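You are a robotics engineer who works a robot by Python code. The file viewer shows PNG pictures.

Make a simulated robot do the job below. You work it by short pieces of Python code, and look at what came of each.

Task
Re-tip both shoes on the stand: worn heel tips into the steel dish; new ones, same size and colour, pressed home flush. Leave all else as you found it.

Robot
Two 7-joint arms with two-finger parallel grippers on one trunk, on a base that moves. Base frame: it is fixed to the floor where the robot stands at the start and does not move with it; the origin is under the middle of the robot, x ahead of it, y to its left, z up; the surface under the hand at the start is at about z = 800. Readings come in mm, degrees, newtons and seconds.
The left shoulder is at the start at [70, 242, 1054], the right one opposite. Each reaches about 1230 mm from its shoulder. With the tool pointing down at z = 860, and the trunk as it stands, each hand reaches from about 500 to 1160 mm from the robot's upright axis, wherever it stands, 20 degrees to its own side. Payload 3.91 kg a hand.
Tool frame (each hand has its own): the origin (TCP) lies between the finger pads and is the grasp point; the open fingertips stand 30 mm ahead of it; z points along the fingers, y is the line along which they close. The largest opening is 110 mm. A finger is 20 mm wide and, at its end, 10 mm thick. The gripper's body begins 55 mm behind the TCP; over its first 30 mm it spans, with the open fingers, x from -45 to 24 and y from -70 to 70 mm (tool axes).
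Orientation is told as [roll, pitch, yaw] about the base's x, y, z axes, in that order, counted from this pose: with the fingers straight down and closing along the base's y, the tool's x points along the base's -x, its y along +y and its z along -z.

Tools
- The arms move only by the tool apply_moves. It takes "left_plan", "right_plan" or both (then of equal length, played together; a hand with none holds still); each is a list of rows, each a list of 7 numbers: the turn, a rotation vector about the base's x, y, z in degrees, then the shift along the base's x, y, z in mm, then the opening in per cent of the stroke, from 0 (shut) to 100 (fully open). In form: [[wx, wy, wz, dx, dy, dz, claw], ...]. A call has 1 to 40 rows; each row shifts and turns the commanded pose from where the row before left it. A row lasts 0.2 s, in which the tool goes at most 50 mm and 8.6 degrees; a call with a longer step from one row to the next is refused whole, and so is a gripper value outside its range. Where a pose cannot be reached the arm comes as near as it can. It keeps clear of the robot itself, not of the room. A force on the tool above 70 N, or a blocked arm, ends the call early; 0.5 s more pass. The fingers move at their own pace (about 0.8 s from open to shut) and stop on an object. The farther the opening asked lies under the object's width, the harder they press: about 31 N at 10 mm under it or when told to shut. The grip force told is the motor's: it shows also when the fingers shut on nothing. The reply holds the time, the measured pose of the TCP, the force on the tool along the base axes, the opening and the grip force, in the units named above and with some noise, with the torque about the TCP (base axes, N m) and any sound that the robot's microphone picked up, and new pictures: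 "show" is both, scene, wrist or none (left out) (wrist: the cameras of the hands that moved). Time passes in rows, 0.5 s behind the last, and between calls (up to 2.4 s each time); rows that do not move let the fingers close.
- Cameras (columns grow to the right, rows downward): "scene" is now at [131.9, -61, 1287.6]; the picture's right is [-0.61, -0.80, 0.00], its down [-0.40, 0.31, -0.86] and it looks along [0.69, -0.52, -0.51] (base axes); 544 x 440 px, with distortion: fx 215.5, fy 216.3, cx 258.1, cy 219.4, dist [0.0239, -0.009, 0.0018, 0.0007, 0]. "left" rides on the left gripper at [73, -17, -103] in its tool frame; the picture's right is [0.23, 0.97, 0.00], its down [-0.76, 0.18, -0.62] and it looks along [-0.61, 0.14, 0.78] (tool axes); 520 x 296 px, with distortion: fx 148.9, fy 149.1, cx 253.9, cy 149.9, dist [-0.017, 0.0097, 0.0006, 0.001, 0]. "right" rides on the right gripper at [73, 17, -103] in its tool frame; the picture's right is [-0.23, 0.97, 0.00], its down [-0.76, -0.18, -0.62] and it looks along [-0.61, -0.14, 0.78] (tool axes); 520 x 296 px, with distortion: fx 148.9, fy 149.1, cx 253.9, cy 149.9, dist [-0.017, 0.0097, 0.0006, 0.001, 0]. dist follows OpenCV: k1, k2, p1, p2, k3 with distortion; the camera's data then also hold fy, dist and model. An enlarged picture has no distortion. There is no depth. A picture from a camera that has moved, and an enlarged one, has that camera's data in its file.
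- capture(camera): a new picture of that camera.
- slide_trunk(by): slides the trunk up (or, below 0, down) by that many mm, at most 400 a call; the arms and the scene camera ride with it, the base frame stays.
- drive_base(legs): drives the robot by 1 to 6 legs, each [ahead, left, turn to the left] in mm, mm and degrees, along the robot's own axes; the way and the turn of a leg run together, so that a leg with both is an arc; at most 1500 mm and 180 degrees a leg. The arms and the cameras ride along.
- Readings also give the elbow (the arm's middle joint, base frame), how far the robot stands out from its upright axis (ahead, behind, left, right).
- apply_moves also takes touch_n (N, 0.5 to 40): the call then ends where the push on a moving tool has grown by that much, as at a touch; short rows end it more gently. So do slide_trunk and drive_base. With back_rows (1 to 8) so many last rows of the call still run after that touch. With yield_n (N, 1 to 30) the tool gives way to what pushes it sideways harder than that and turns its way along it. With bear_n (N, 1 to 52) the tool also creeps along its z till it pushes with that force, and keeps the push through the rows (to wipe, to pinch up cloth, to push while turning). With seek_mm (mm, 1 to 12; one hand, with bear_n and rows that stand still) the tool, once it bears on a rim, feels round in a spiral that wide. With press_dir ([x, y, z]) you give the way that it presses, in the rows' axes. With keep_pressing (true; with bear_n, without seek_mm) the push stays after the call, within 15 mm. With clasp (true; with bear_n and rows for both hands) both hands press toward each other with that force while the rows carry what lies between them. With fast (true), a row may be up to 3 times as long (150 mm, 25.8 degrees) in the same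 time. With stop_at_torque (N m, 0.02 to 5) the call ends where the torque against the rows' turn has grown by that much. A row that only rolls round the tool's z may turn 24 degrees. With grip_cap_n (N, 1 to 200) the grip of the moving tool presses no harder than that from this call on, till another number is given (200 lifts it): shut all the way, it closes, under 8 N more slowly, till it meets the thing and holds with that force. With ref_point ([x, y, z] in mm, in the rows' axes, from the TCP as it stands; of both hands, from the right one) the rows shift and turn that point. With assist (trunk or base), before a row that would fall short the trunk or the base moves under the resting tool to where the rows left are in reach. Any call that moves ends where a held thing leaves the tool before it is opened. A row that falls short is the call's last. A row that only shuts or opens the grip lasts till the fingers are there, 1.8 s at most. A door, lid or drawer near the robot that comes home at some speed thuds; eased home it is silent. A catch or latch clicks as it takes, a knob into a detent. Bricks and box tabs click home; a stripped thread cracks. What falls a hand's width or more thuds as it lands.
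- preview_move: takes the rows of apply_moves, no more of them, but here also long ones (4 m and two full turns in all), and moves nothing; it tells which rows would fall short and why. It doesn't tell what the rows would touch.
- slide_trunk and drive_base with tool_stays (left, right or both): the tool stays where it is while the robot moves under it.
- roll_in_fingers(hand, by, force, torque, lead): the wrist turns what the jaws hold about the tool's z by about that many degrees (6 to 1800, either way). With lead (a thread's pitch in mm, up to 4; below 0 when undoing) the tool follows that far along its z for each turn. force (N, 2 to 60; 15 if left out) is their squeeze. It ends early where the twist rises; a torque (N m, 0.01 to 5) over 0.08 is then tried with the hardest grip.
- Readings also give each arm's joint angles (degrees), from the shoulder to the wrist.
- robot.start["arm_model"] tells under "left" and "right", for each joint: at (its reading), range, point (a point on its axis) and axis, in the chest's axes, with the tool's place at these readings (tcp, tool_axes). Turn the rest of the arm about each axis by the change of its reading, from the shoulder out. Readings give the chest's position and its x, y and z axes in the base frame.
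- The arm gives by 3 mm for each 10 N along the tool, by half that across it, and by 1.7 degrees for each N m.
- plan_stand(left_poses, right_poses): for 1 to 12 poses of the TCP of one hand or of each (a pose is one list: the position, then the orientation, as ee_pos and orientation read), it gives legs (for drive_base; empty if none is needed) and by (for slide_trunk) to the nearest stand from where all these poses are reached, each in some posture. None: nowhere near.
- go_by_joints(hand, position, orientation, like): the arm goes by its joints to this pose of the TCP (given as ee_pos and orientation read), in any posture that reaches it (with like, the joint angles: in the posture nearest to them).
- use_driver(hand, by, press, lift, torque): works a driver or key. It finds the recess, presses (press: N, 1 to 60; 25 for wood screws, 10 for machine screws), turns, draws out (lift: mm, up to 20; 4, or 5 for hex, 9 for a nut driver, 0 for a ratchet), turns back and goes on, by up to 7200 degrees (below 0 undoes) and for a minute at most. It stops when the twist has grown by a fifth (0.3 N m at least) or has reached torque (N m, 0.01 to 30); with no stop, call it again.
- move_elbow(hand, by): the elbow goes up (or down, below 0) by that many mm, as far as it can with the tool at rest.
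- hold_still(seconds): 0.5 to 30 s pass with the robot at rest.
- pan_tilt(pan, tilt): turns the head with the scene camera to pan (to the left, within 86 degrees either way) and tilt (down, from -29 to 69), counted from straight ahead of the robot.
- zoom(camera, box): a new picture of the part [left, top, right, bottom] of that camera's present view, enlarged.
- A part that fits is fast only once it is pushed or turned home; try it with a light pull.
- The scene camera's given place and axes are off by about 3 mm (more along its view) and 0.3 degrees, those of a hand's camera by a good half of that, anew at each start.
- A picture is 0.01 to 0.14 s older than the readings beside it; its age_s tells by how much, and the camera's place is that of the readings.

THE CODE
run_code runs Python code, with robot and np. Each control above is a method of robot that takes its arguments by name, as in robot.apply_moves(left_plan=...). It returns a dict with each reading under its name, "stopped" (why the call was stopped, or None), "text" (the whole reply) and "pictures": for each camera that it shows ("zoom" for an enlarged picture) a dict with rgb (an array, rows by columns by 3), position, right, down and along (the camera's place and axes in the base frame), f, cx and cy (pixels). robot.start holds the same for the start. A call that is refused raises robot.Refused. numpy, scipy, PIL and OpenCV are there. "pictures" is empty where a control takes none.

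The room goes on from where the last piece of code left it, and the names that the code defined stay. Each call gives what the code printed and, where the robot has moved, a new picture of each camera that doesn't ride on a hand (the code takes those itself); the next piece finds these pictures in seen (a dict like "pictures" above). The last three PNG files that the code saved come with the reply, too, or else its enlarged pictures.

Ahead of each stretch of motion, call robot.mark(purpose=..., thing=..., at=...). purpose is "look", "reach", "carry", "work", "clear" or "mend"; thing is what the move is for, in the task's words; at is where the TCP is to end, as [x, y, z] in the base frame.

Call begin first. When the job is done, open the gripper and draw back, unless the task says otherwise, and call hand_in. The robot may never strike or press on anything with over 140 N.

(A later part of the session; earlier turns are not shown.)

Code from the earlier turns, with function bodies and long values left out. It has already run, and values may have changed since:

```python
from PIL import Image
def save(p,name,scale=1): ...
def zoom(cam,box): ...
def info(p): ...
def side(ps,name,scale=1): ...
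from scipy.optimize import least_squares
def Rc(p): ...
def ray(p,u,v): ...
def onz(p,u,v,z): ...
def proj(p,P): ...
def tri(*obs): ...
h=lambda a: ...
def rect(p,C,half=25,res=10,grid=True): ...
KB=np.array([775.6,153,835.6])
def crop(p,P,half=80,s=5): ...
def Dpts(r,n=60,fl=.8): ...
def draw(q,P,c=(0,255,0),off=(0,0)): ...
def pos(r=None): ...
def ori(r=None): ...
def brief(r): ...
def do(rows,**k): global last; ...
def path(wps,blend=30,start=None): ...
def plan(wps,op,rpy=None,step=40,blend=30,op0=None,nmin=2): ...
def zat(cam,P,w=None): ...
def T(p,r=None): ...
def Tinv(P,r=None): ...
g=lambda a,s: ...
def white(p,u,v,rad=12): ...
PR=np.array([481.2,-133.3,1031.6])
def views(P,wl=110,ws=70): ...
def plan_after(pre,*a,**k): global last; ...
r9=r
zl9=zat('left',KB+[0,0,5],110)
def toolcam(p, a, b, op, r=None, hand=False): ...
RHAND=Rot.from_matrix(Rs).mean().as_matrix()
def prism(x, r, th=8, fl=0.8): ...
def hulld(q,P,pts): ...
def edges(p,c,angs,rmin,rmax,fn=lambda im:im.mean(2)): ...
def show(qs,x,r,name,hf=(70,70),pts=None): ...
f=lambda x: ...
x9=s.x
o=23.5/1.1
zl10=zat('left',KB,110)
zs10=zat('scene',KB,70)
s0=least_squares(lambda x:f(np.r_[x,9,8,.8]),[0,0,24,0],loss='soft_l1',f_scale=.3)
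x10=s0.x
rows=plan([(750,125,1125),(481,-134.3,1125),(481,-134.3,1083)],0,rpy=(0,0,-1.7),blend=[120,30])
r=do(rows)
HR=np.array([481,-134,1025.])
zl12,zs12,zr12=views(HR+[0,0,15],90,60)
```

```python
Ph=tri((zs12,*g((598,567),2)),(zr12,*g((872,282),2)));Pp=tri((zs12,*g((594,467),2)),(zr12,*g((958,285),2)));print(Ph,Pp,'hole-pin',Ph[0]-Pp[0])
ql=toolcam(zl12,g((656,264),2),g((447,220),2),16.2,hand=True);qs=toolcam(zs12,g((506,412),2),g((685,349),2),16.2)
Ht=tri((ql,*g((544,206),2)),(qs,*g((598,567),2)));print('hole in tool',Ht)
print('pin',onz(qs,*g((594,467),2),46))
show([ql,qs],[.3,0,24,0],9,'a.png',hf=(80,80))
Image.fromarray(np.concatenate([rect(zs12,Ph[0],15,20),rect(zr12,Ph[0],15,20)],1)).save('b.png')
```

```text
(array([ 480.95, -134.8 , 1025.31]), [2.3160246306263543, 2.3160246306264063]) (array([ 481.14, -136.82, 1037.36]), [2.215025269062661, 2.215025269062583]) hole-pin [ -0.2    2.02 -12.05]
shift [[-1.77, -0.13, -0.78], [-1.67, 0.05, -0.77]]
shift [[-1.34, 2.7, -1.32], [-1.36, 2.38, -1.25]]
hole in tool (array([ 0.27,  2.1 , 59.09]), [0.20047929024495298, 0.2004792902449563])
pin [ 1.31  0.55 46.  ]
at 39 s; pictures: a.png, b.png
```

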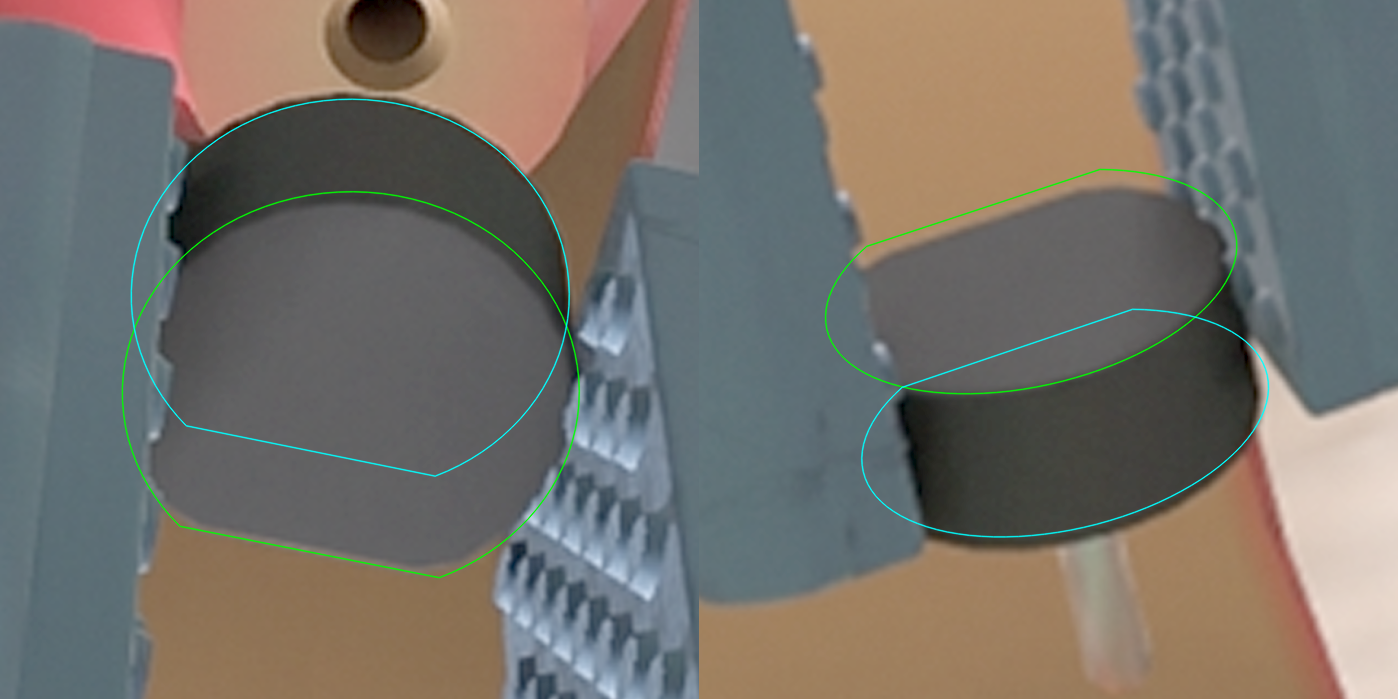

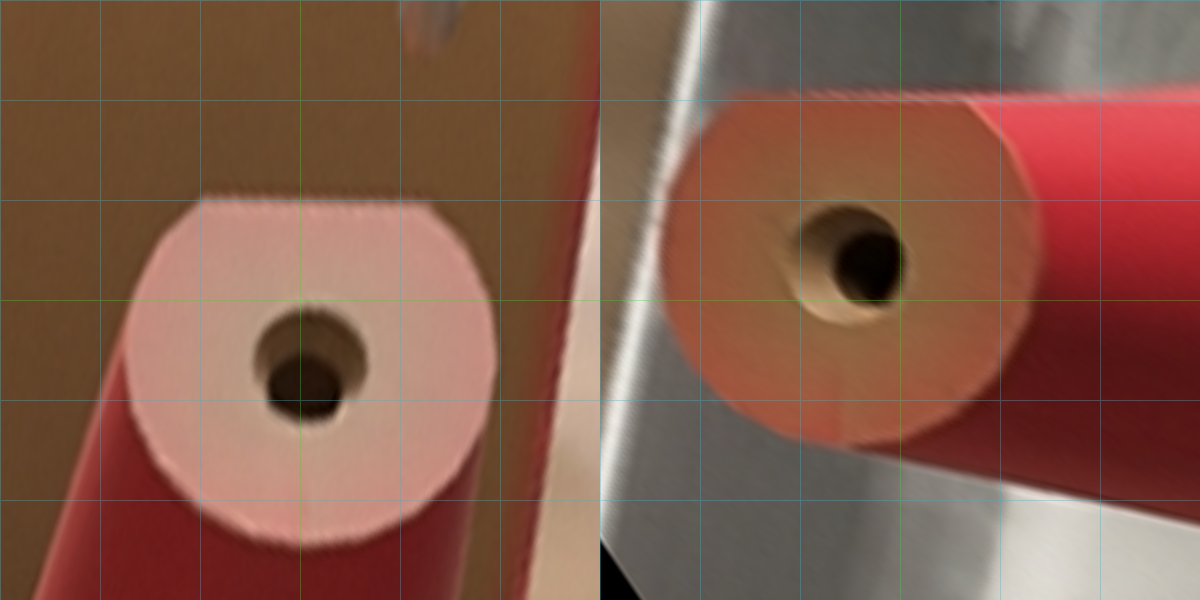

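```python
r=do([[0,0,0,-.1,1.4,-4.5,0],[0,0,0,0,.5,-4,0],[0,0,0,0,0,-2,0]],touch_n=4);r13=r
zl13,zs13,zr13=views(HR+[0,0,8],90,60)
```

```text
t 40.5 pos [482.4, -133.3, 1073.8] ori [-0.2, 0.3, -1.8] F [0.7, 0.2, 0.7] T [-0.01, 0.02, 0.02] open 16.2 grip 31.0 stopped None
  | left joints allow a turn about the tool's z of: [100.0, -310.0]
at 41 s; pictures: scene, a.png, b.png, c.png
```

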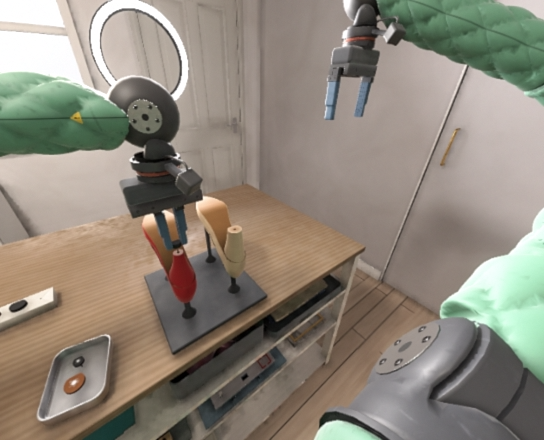

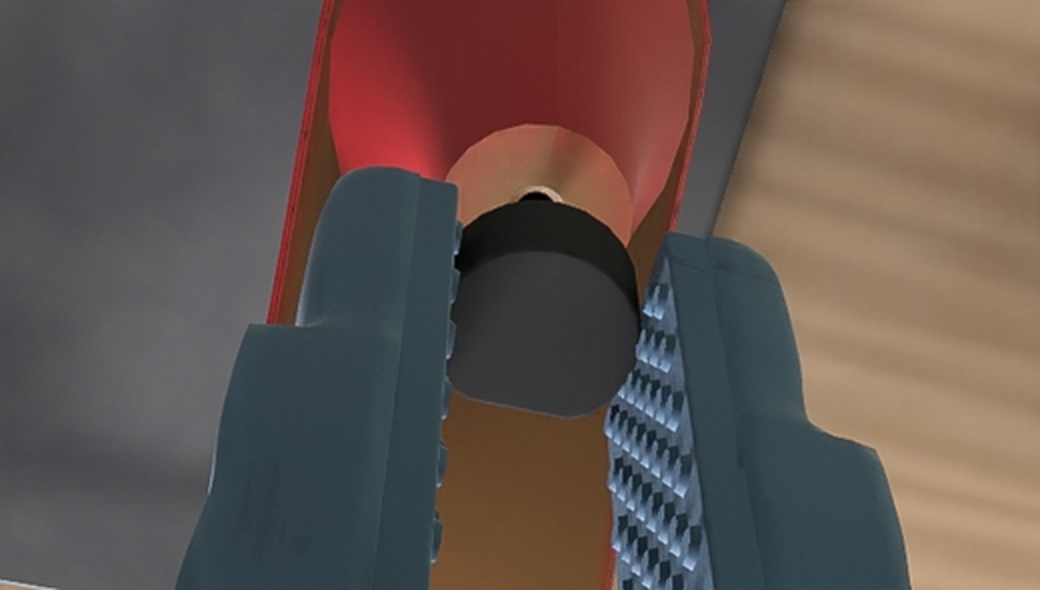

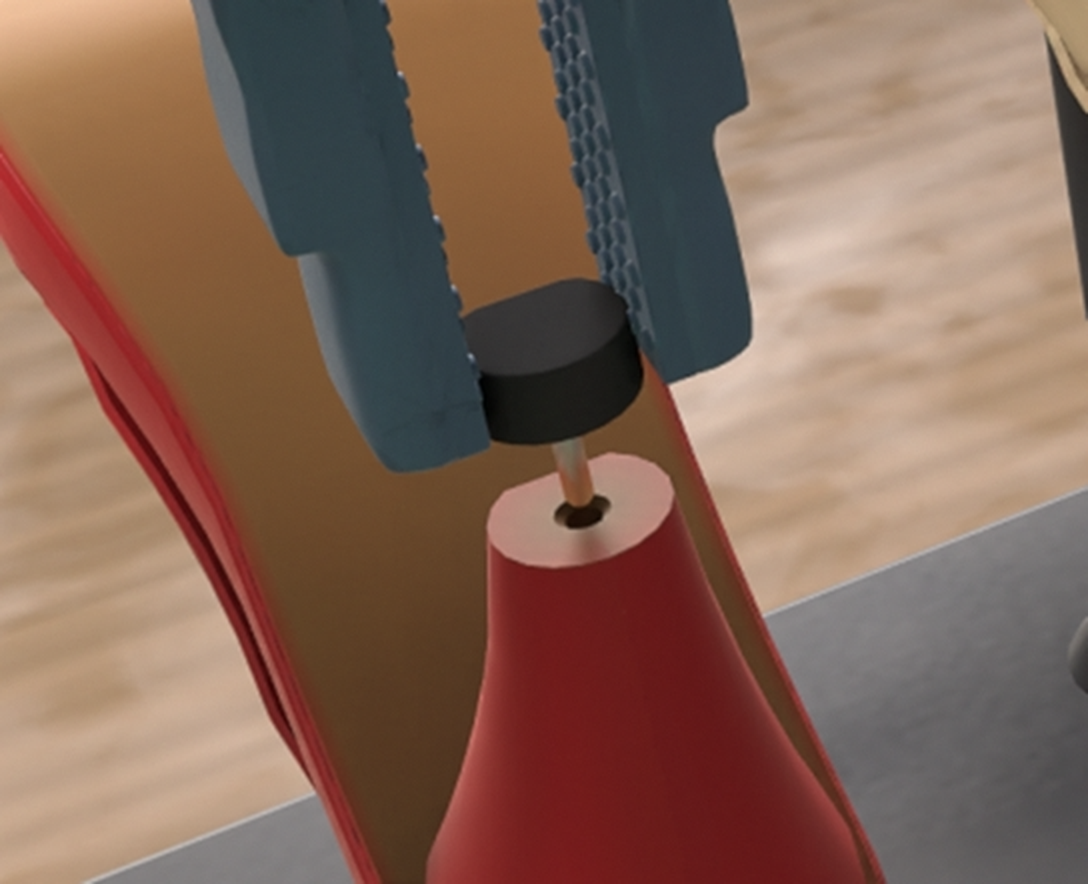

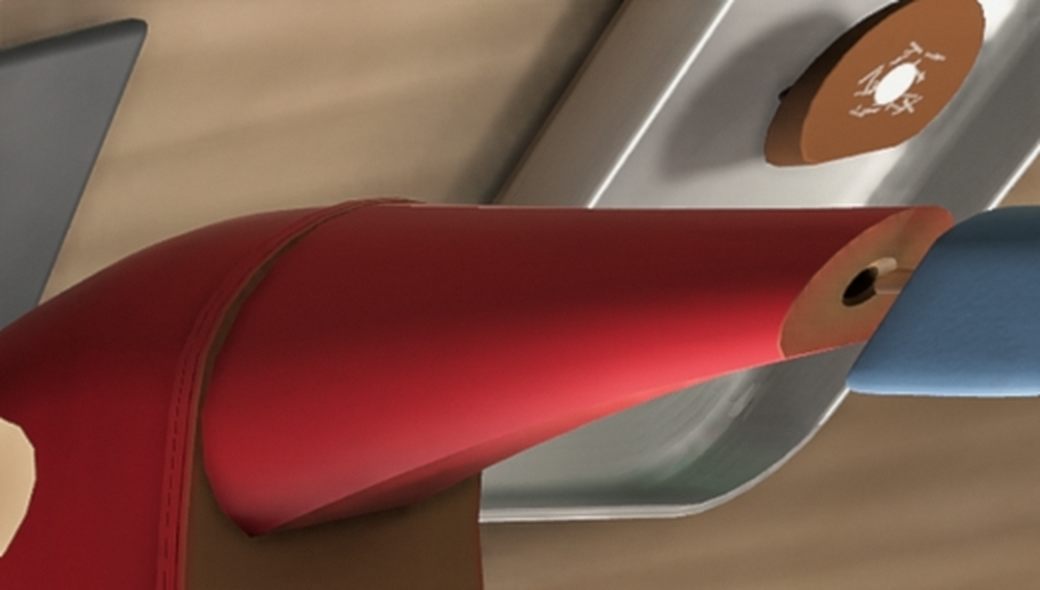

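```python
robot.mark(purpose='work',thing='new black heel tip, pressed into the red heel',at=[481.5,-133.5,1056.5])
r=do([[0,0,0,0,0,-2,0]]*6+[[0,0,0,0,0,-1.5,0]]*6,touch_n=16);r14=r
zl14,zs14,zr14=views(HR+[0,0,5],90,60)
```

```text
t 43.2 pos [481.3, -133.4, 1058.0] ori [-0.1, 0.2, -1.8] F [-0.1, 1.9, 14.0] T [0.1, 0.01, -0.01] open 16.2 grip 30.6 stopped None
  | left joints allow a turn about the tool's z of: [100.0, -310.0]
  | heard: snap
at 43 s; pictures: scene, a.png, b.png, c.png
```

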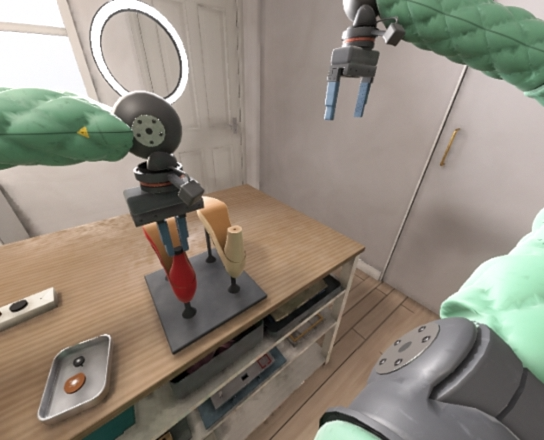

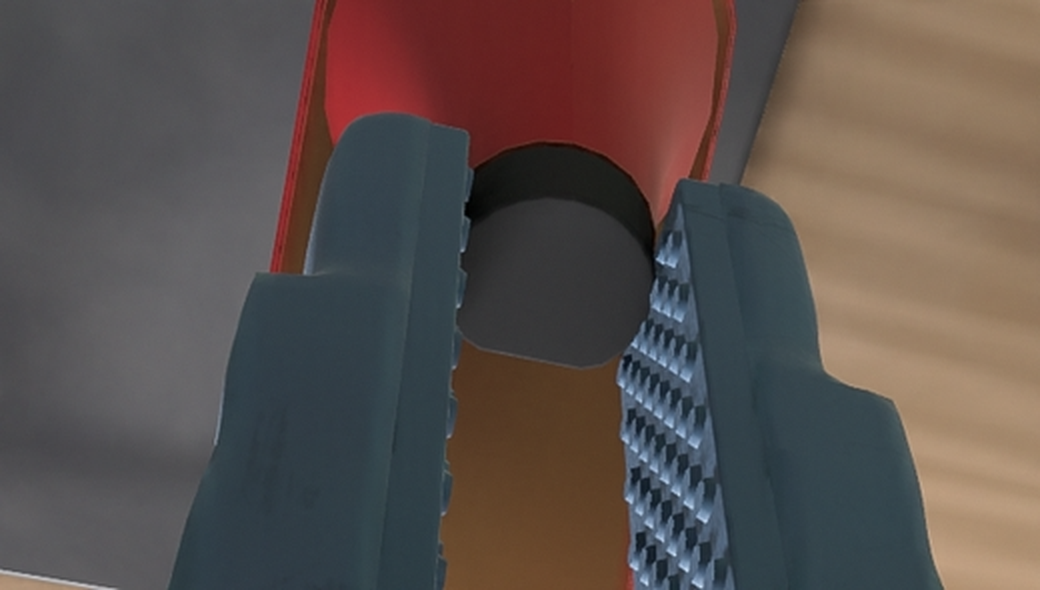

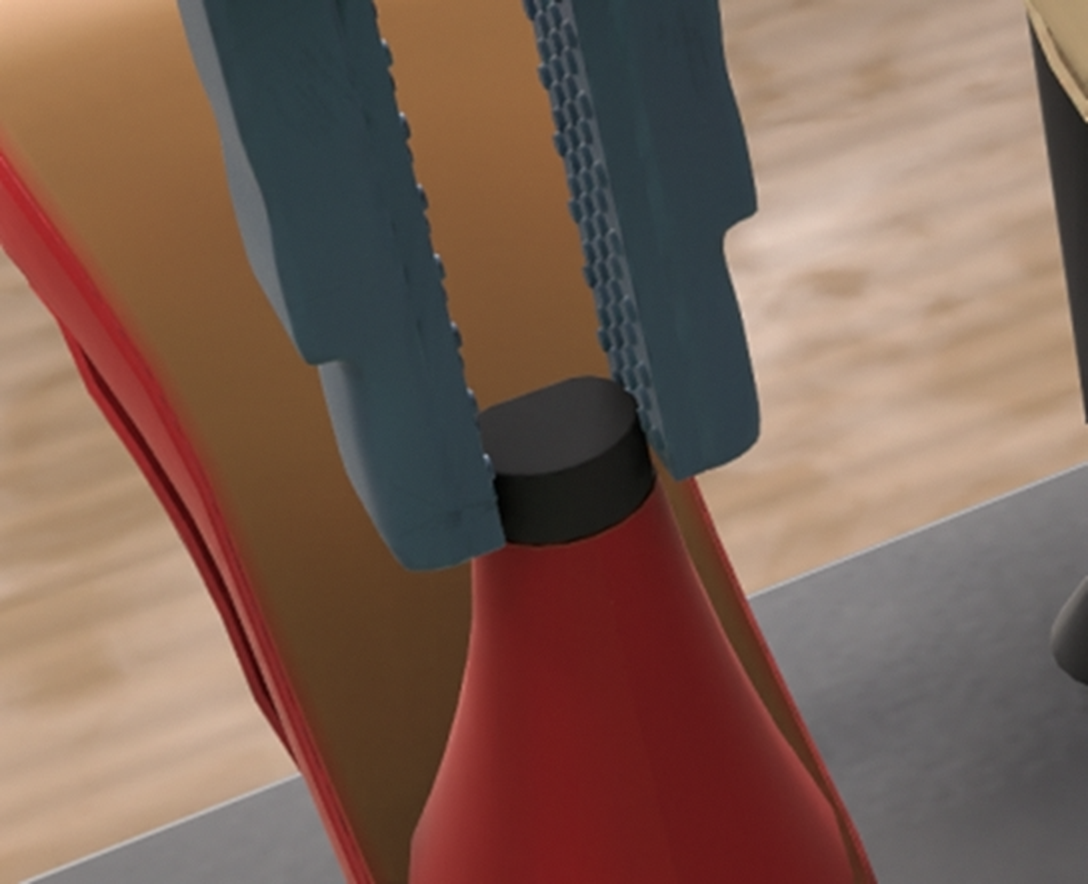

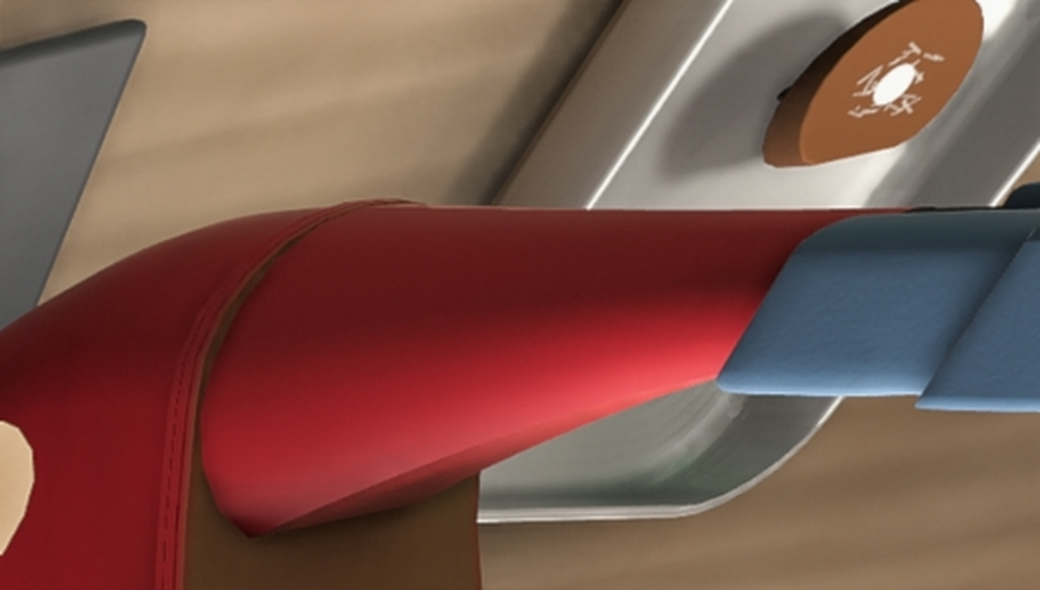

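```python
r=do([[0,0,0,0,0,2.5,0],[0,0,0,0,0,2.2,0],[0,0,0,0,0,1.5,0],[0]*7,[0]*7])
zl15,zs15,zr15=views(HR+[0,0,5],90,60)
side([zs14,zs15],'b.png',1.4)
```

```text
t 44.3 pos [481.4, -133.4, 1058.0] ori [-0.1, 0.3, -1.7] F [-2.3, 4.2, -1.3] T [0.18, 0.06, -0.02] open 16.2 grip 30.8 stopped None
  | left joints allow a turn about the tool's z of: [100.0, -310.0]
at 44 s; pictures: scene, a.png, c.png, b.png
```

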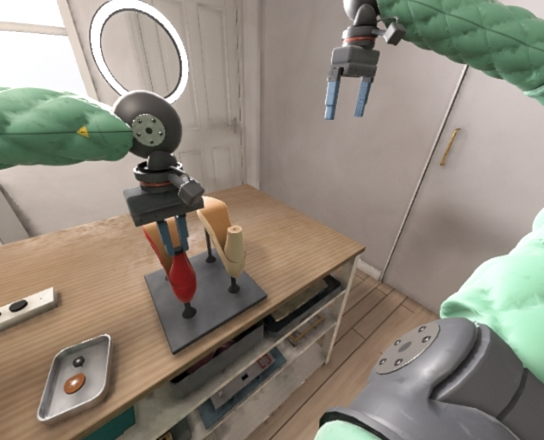

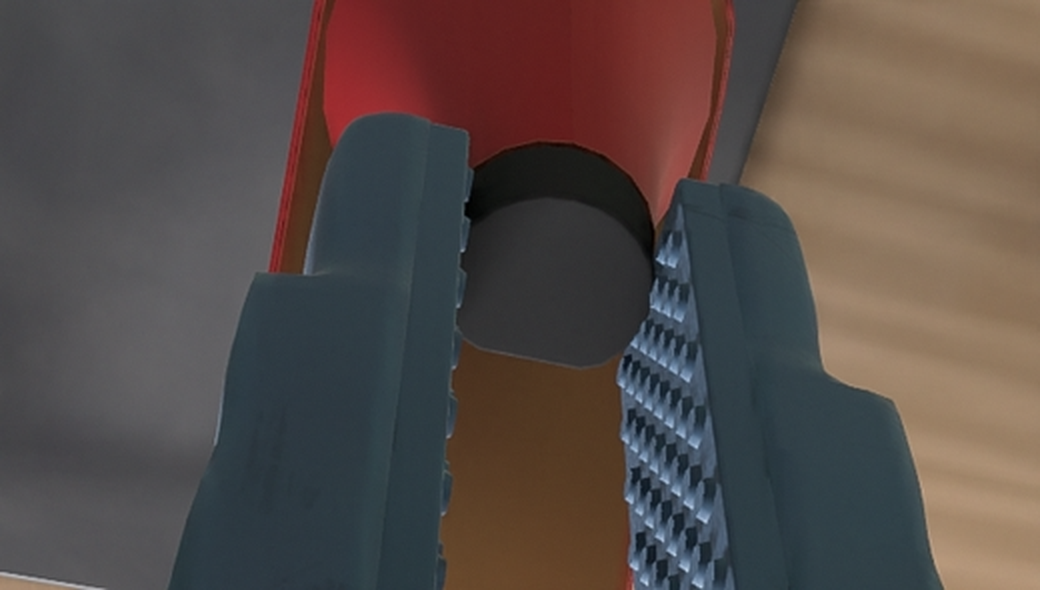

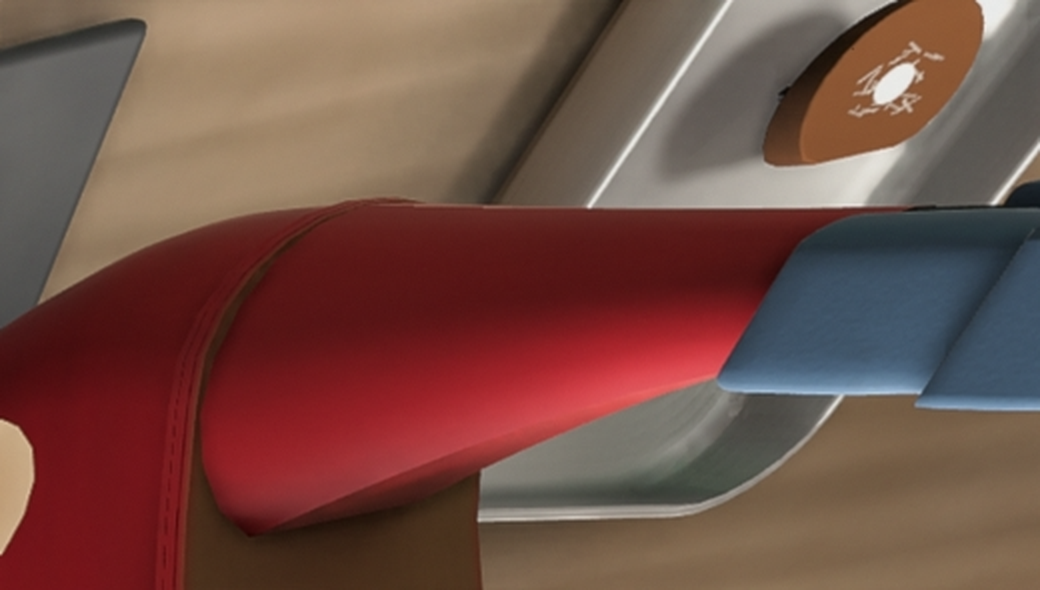

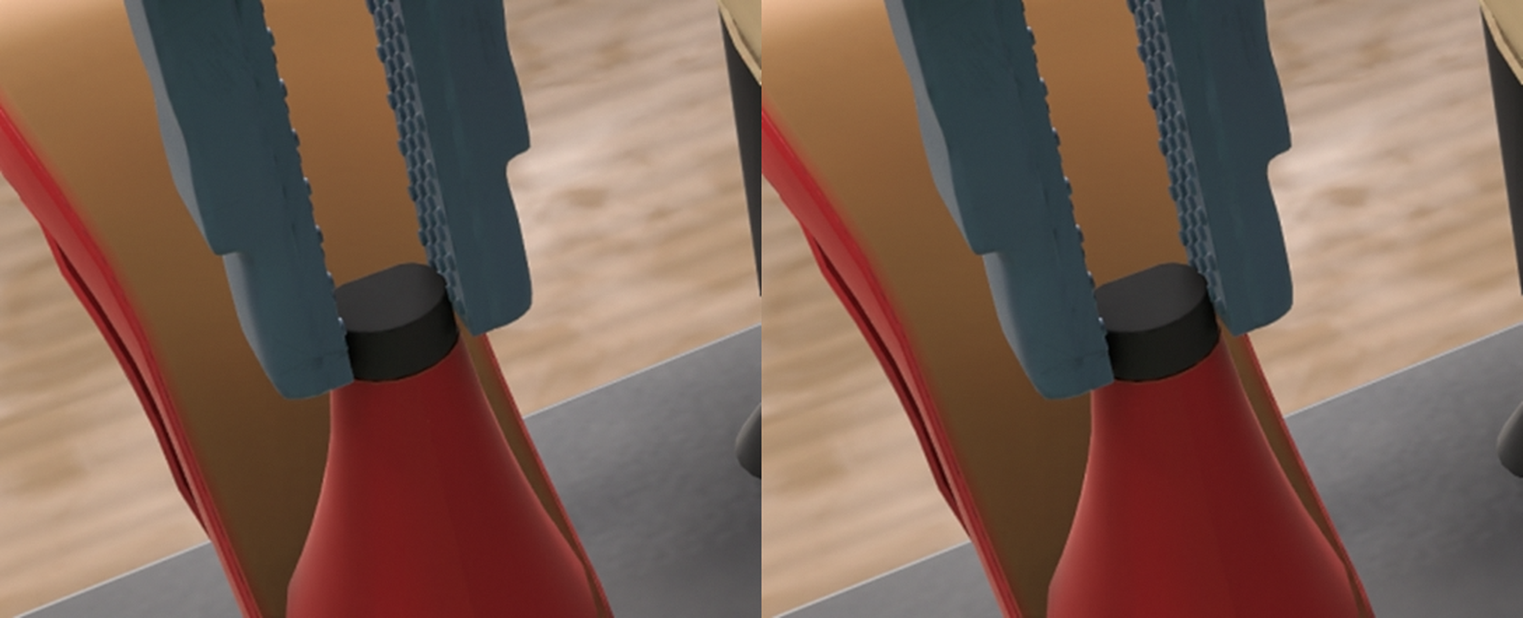

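```python
r=do([[0,0,0,-.2,.5,.9,0],[0]*7,[0]*7])
if r['left_force'][2]<-2 and 'pop' not in r['text']:
    robot.mark(purpose='clear',thing='new black heel tip on the red shoe',at=[481,-133,1085])
    r=do([[0,0,0,0,0,0,37/1.1]])
    robot.mark(purpose='reach',thing='new large tan heel tip',at=[773,275,859])
    p=pos();o=37/1.1
    rows=plan_after([[0,0,0,0,0,6,o],[0,0,0,0,0,14,o]],[(p[0],p[1],1112),(730,220,1090),(773,275.3,940),(773,275.3,878)],37,rpy=(0,0,2.8),blend=[17,110,30])
    r=do(rows);r16=r
    KT=np.array([773,275.3,835])
    zl16=zat('left',KT+[0,0,5],120);save(zl16,'a.png',2)
    zr16=zat('right',KT+[0,0,5]);save(zr16,'b.png',2)
    zsR2=zat('scene',PR,60);zrR2=zat('right',PR);side([zsR2,zrR2],'c.png',1.4)
```

```text
t 45.0 pos [481.5, -133.3, 1058.0] ori [-0.3, 0.4, -1.7] F [-3.3, 1.1, -4.9] T [0.09, 0.07, 0.02] open 16.2 grip 31.3 stopped None
  | left joints allow a turn about the tool's z of: [100.0, -310.0]
t 46.0 pos [481.0, -132.8, 1057.5] ori [-0.2, 0.2, -1.9] F [0.5, -0.1, 0.3] T [0.01, 0.01, -0.01] open 37.2 grip 0.1 stopped None
  | left joints allow a turn about the tool's z of: [100.0, -310.0]
t 51.4 pos [771.0, 275.6, 879.5] ori [-0.3, -0.1, 2.7] F [-0.3, -0.6, 0.3] T [0.01, 0.0, 0.01] open 37.2 grip 0.0 stopped None
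  | left joints allow a turn about the tool's z of: [40.0, -290.0]
at 51 s; pictures: scene, a.png, b.png, c.png
```

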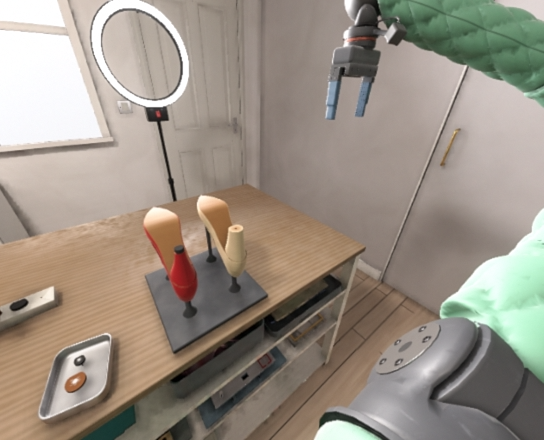

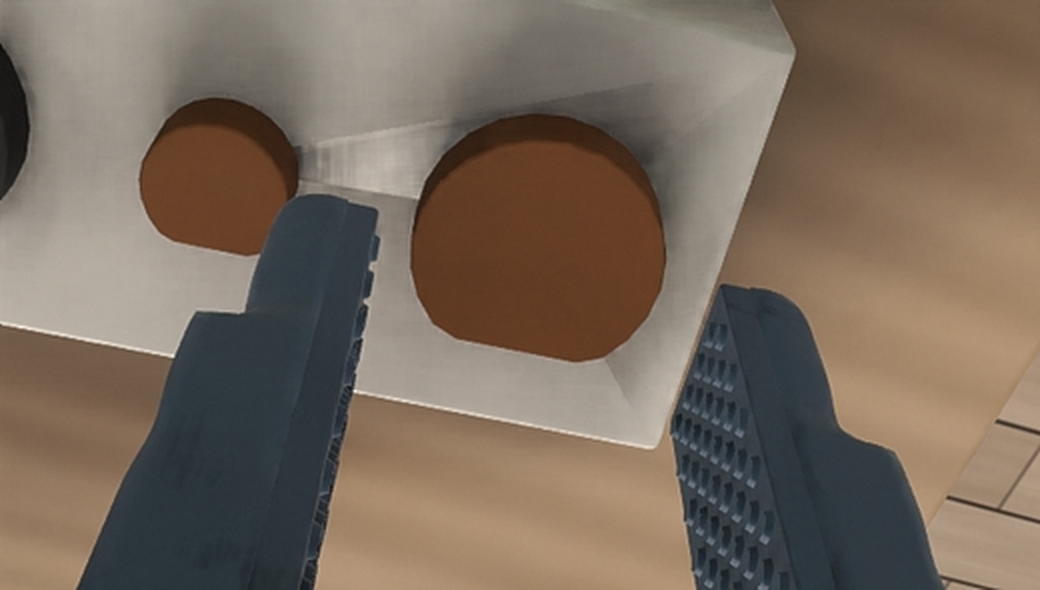

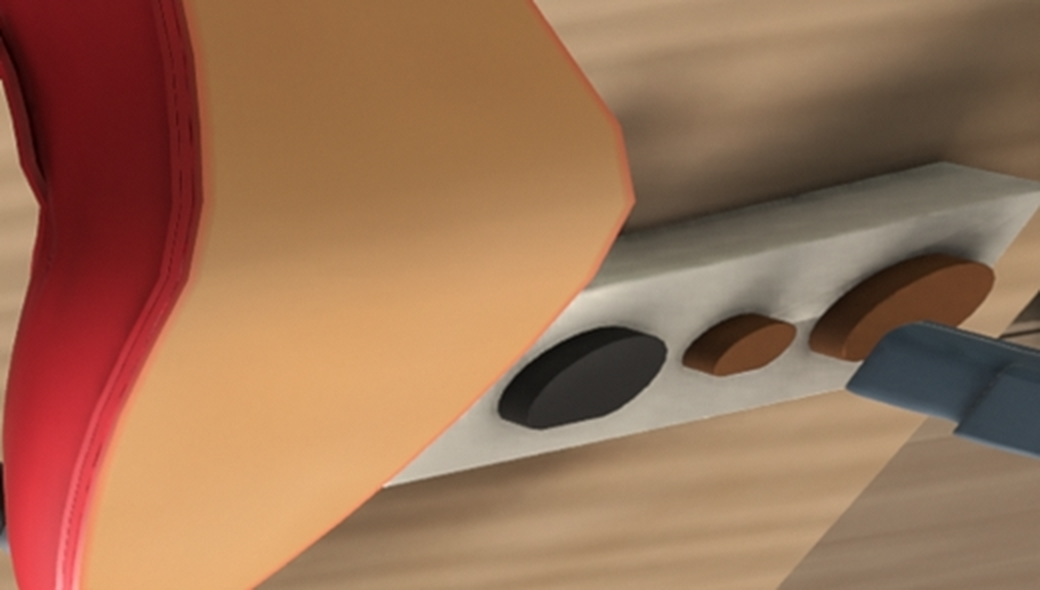

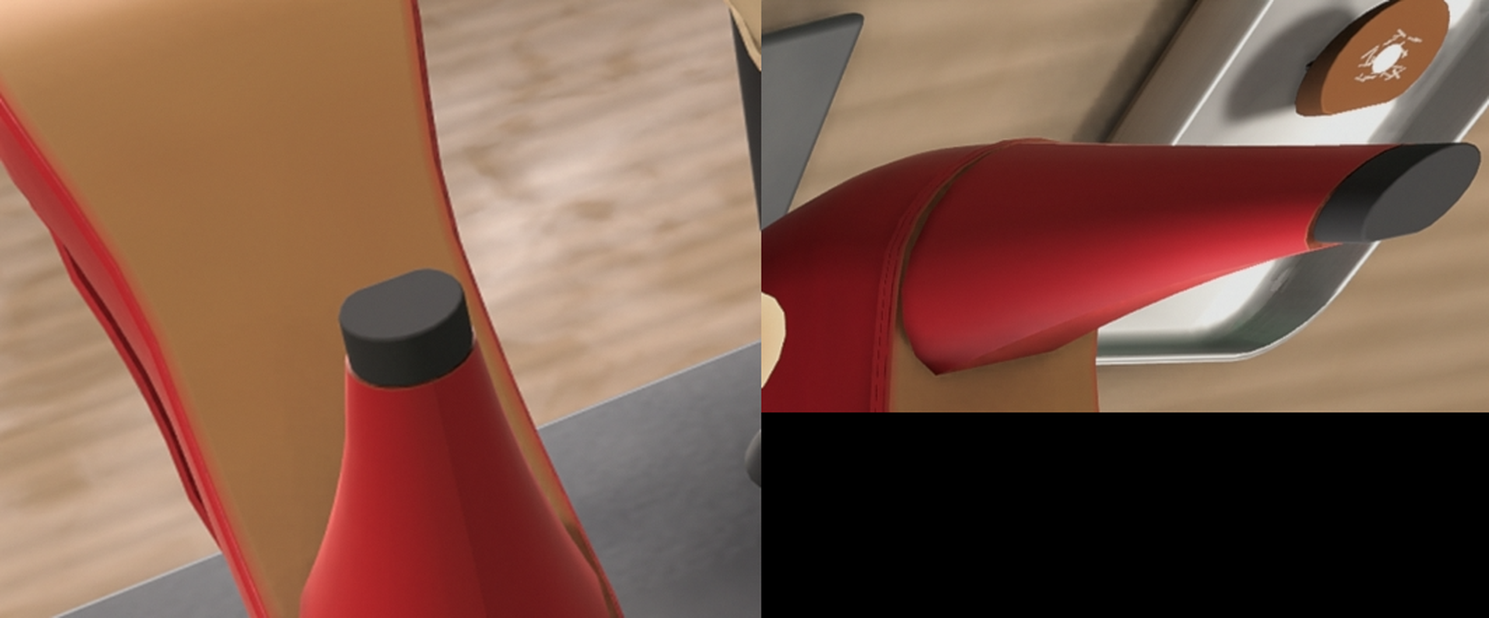

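```python
blue=lambda im:im[...,2]
# reference: spacing and block width seen from the earlier, measured pose
q9=toolcam(zl9,g((683,255),2),g((444,203),2),23.3,r=r9,hand=True)
e=edges(zl9,(443,161),np.arange(-150,95,5),50,75)
sb=least_squares(lambda x:hulld(q9,prism([x[0],x[1],43.1,0],x[2]),e),[-2.7,42,16],loss='soft_l1',f_scale=.3).x;print('big black',sb,'spacing',sb[1]-x9[1])
ql=toolcam(zl16,g((721,284),2),g((378,209),2),37.2,hand=True)
e1=edges(zl16,(269,119),np.arange(0,360,4),52,72,blue);e2=edges(zl16,(109,88),np.arange(75,370,5),30,46,blue)
for z in (42,43,44,45,46):
    a=least_squares(lambda x:hulld(ql,prism([x[0],x[1],z,x[3]],x[2]),e1),[0,0,16,0],loss='soft_l1',f_scale=.3).x
    b=least_squares(lambda x:hulld(ql,prism([x[0],x[1],z,0],x[2]),e2),[0,-40,9],loss='soft_l1',f_scale=.3).x
    print(z,a,b,a[1]-b[1])
a=onz(ql,*g((2,324),2),52);b=onz(ql,*g((650,448),2),52);print(np.degrees(np.arctan2(b[0]-a[0],b[1]-a[1])),onz(ql,*g((795,52),2),52)-onz(ql,*g((655,449),2),52))
```

```text
shift [[-1.66, -0.18, -0.72], [-1.67, 0.07, -0.77]]
big black [-2.49 42.81 16.07] spacing 40.355376370474055
shift [[-1.64, -0.19, -0.7], [-1.71, 0.27, -0.78]]
42 [ 2.05  0.21 15.73  0.22] [  1.9  -39.37   8.84] 39.57752985491549
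43 [ 1.58  0.32 15.84  0.23] [  1.44 -39.51   8.91] 39.83903576729145
44 [ 1.12  0.44 15.95  0.23] [  0.97 -39.66   8.98] 40.10043556120661
45 [ 0.65  0.56 16.07  0.23] [  0.5  -39.81   9.05] 40.36168580652956
46 [ 0.18  0.67 16.18  0.24] [  0.03 -39.95   9.12] 40.622708306184585
0.2675848646018725 [58.31 -0.05  0.  ]
at 51 s; pictures: none, as the robot has not moved
```

```python
o=37/1.1
r=do([[0,0,0,-.6,.4,-5,o],[0,0,0,0,0,-7,o],[0,0,0,0,0,-6,o],[0,0,0,0,0,-2.8,o]],touch_n=5);r17=r
zl17=zat('left',KT,120);save(zl17,'b.png',2)
ql=dict(zl17);ql['right'],ql['down'],ql['along']=RHAND.T;ql['position']=np.array([73-1.67,-17.04,-103.75])
c=proj(ql,np.array([0.8,0,28.]))[0]
e1=edges(zl17,c,np.r_[np.arange(-145,150,4)],60,76,blue)
a=least_squares(lambda x:hulld(ql,prism(x,16.07),e1),[0,0,24,0],loss='soft_l1',f_scale=.3).x;print(a)
print(least_squares(lambda x:hulld(ql,prism([x[0],x[1],24.2,x[2]],16.07),e1),[0,0,0],loss='soft_l1',f_scale=.3).x)
show([ql],a,16.07,'a.png',hf=(110,))
```

```text
t 52.7 pos [771.4, 275.9, 859.4] ori [-0.3, -0.1, 2.7] F [0.1, 0.3, -0.2] T [0.01, 0.01, 0.02] open 37.2 grip 0.0 stopped None
  | left joints allow a turn about the tool's z of: [40.0, -290.0]
[-0.28 -0.14 24.21  0.33]
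[-0.28 -0.14  0.33]
at 53 s; pictures: scene, b.png, a.png
```

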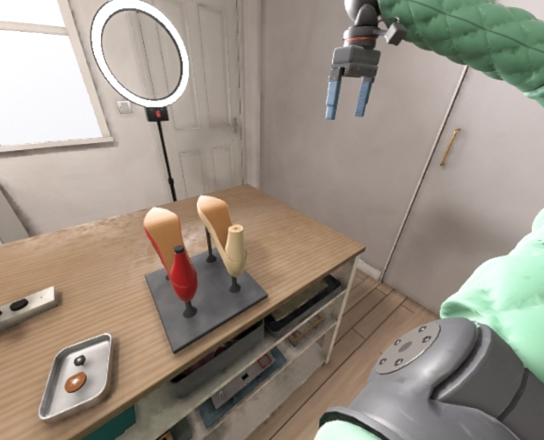

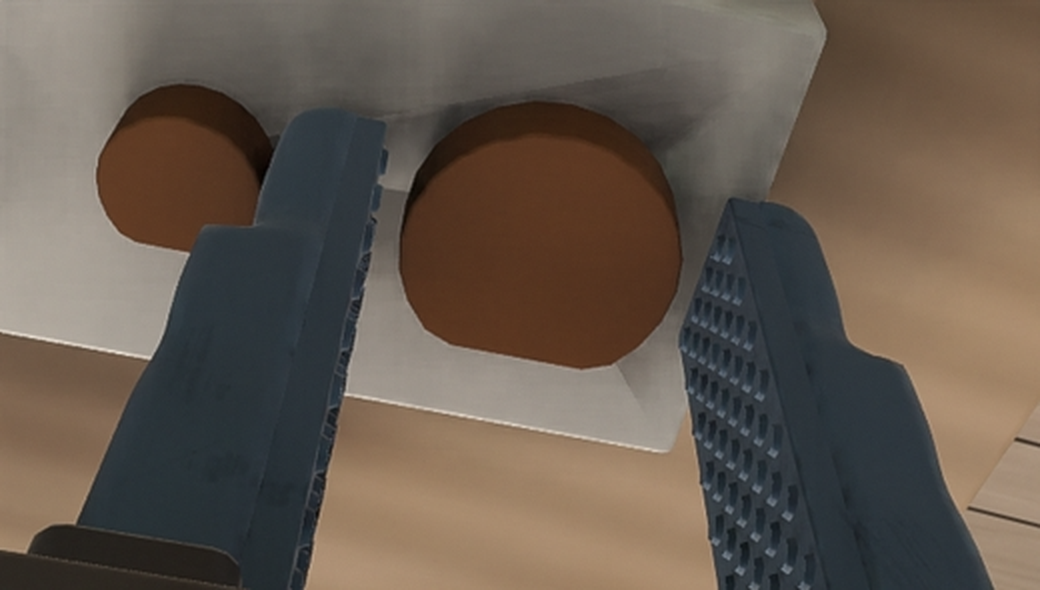

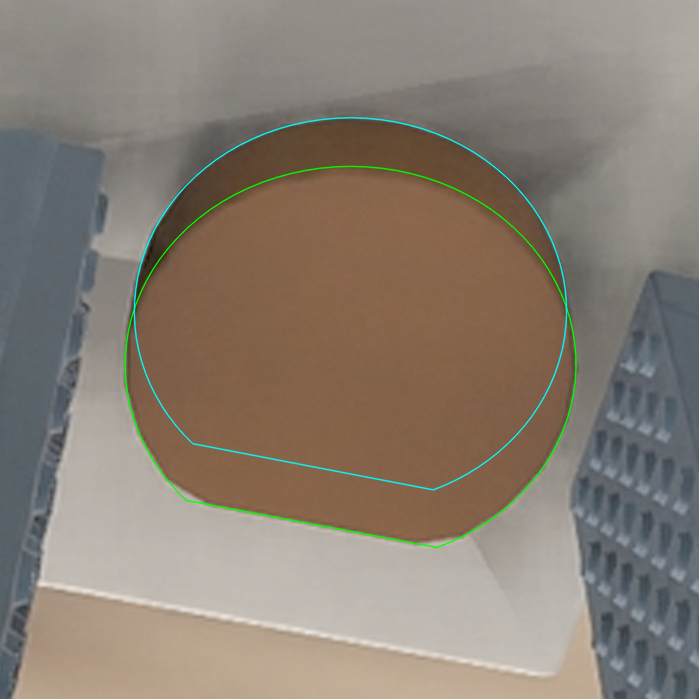

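```python
r=do([[0,0,0,0,0,0,0]])
assert 28<r['left_opening']<33
robot.mark(purpose='carry',thing='new large tan heel tip to the beige shoe',at=[484.2,-263.5,1073])
p=pos()
pre=[[0,0,0,0,0,d,0] for d in (2,3,4,5,6,8)]
rows=plan_after(pre,[(745,240,1130),(484.2,-263.3,1130),(484.2,-263.3,1081)],0,rpy=(0,0,-1.8),blend=[120,35])
print(len(rows))
r=do(rows);r18=r
HB=np.array([484.5,-263.6,1024.5])
zl18,zs18,zr18=views(HB+[0,0,12],110,60)
```

```text
t 53.3 pos [771.7, 275.6, 859.2] ori [-0.1, -0.1, 2.9] F [-0.2, -0.8, 0.5] T [0.02, -0.02, -0.01] open 30.2 grip 31.5 stopped None
  | left joints allow a turn about the tool's z of: [40.0, -290.0]
34
t 60.4 pos [485.0, -263.6, 1081.4] ori [-0.2, 0.0, -1.5] F [-0.2, 0.2, 0.9] T [0.03, 0.0, 0.0] open 30.2 grip 31.0 stopped None
  | left joints allow a turn about the tool's z of: [100.0, -300.0]
at 60 s; pictures: scene, a.png, b.png, c.png
```

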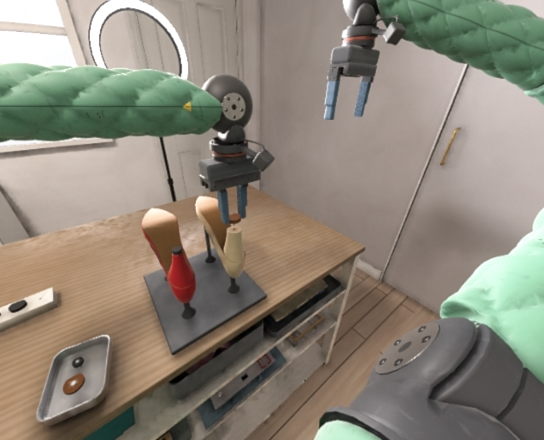

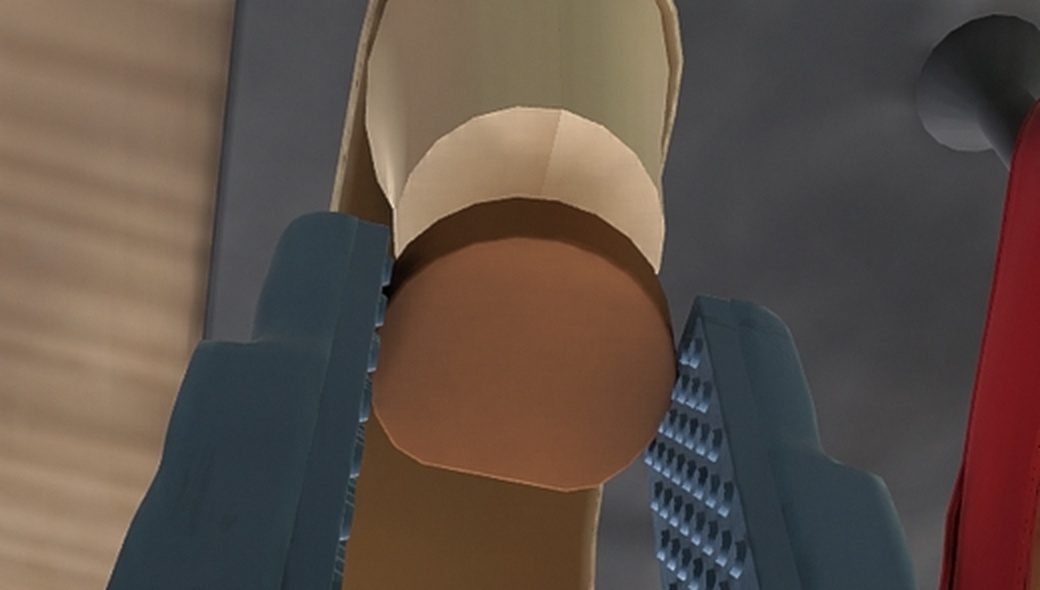

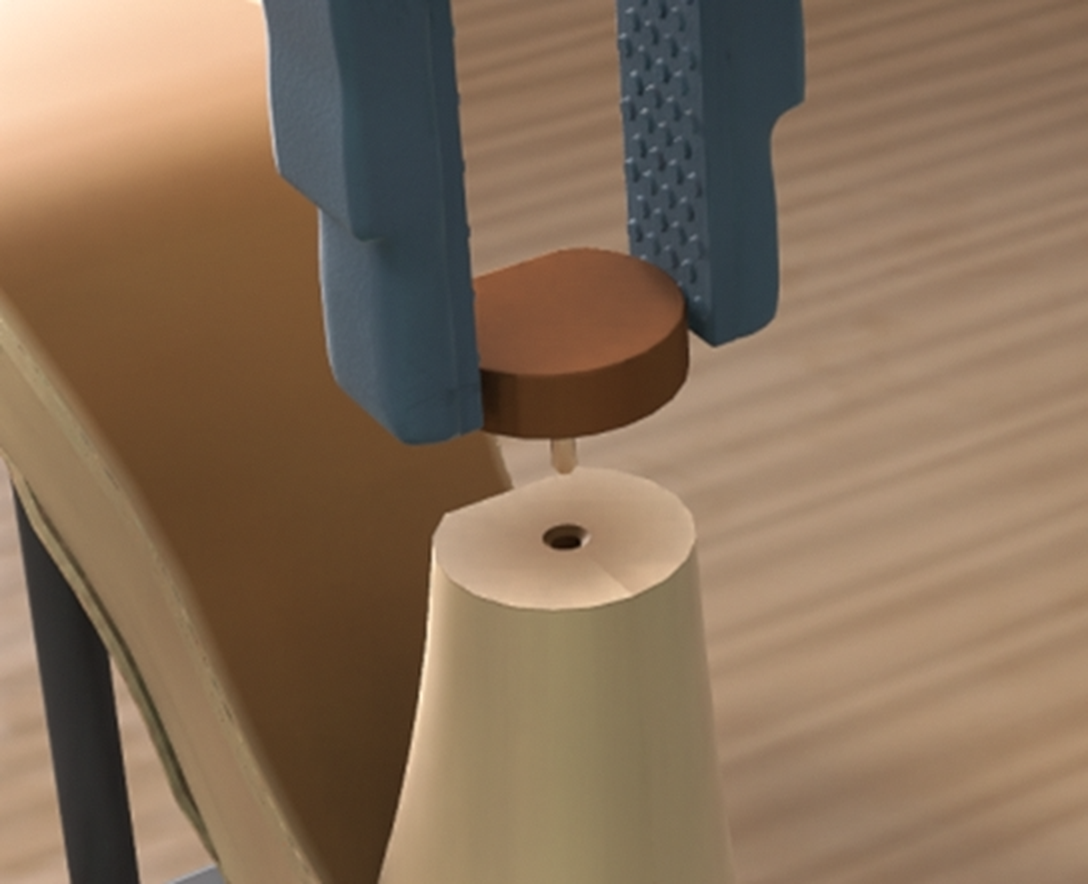

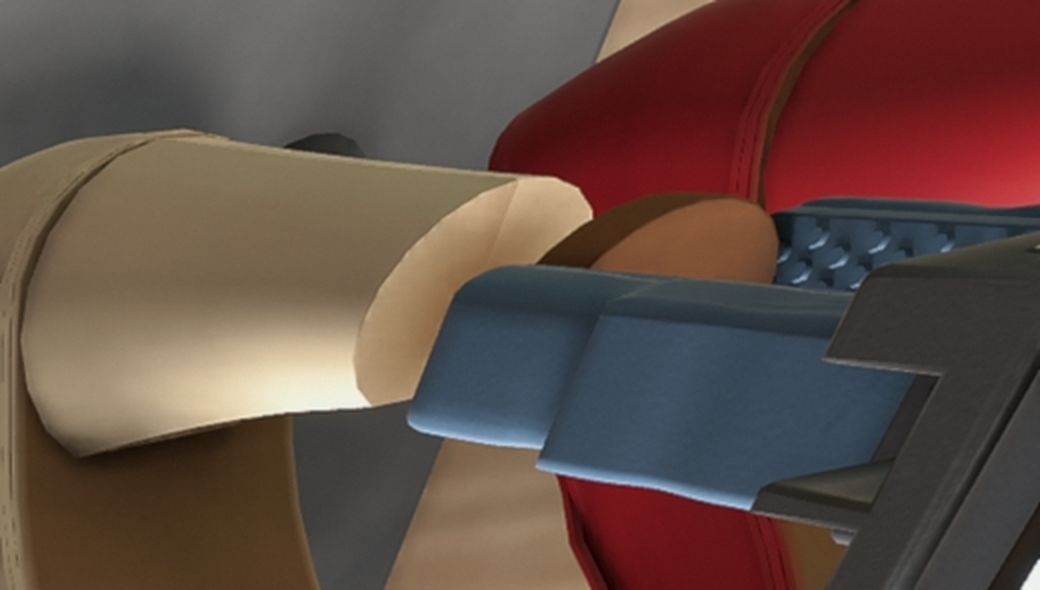

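```python
ql=toolcam(zl18,g((698,295),2),g((390,227),2),30.2,hand=True);qs=toolcam(zs18,g((484,428),2),g((716,347),2),30.2)
rim=np.array([g(a,2) for a in [(394,208),(404,178),(424,150),(452,128),(486,113),(523,107),(561,110),(597,123),(627,143),(650,171),(662,202),(665,236),(659,270)]])
def res(x):
    P=np.array([onz(ql,*u,x[2]) for u in rim]);d=np.linalg.norm(P[:,:2]-x[:2],axis=1)-x[3]
    return np.r_[d,(proj(qs,x[:3])[0]-g((566,537),2))*.5]
s=least_squares(res,[0,0,56,16.5]);print('hole',s.x,s.fun)
print('pin',[onz(qs,*g((564,470),2),z) for z in (46,46.5,47)])
show([ql,qs],[-.2,0,24.3,0],16,'a.png',hf=(100,100))
```

```text
shift [[-1.64, -0.21, -0.7], [-1.75, 0.24, -0.8]]
shift [[-1.87, 1.45, -1.66], [-1.81, 0.97, -1.8]]
hole [-0.25  0.61 56.31 16.82] [-0.05  0.09  0.09  0.   -0.05 -0.08 -0.02  0.02  0.16  0.19  0.04 -0.15
 -0.25  0.15  0.06]
pin [array([ 0.69,  0.81, 46.  ]), array([-0.02,  0.43, 46.5 ]), array([-0.73,  0.05, 47.  ])]
at 60 s; pictures: a.png
```

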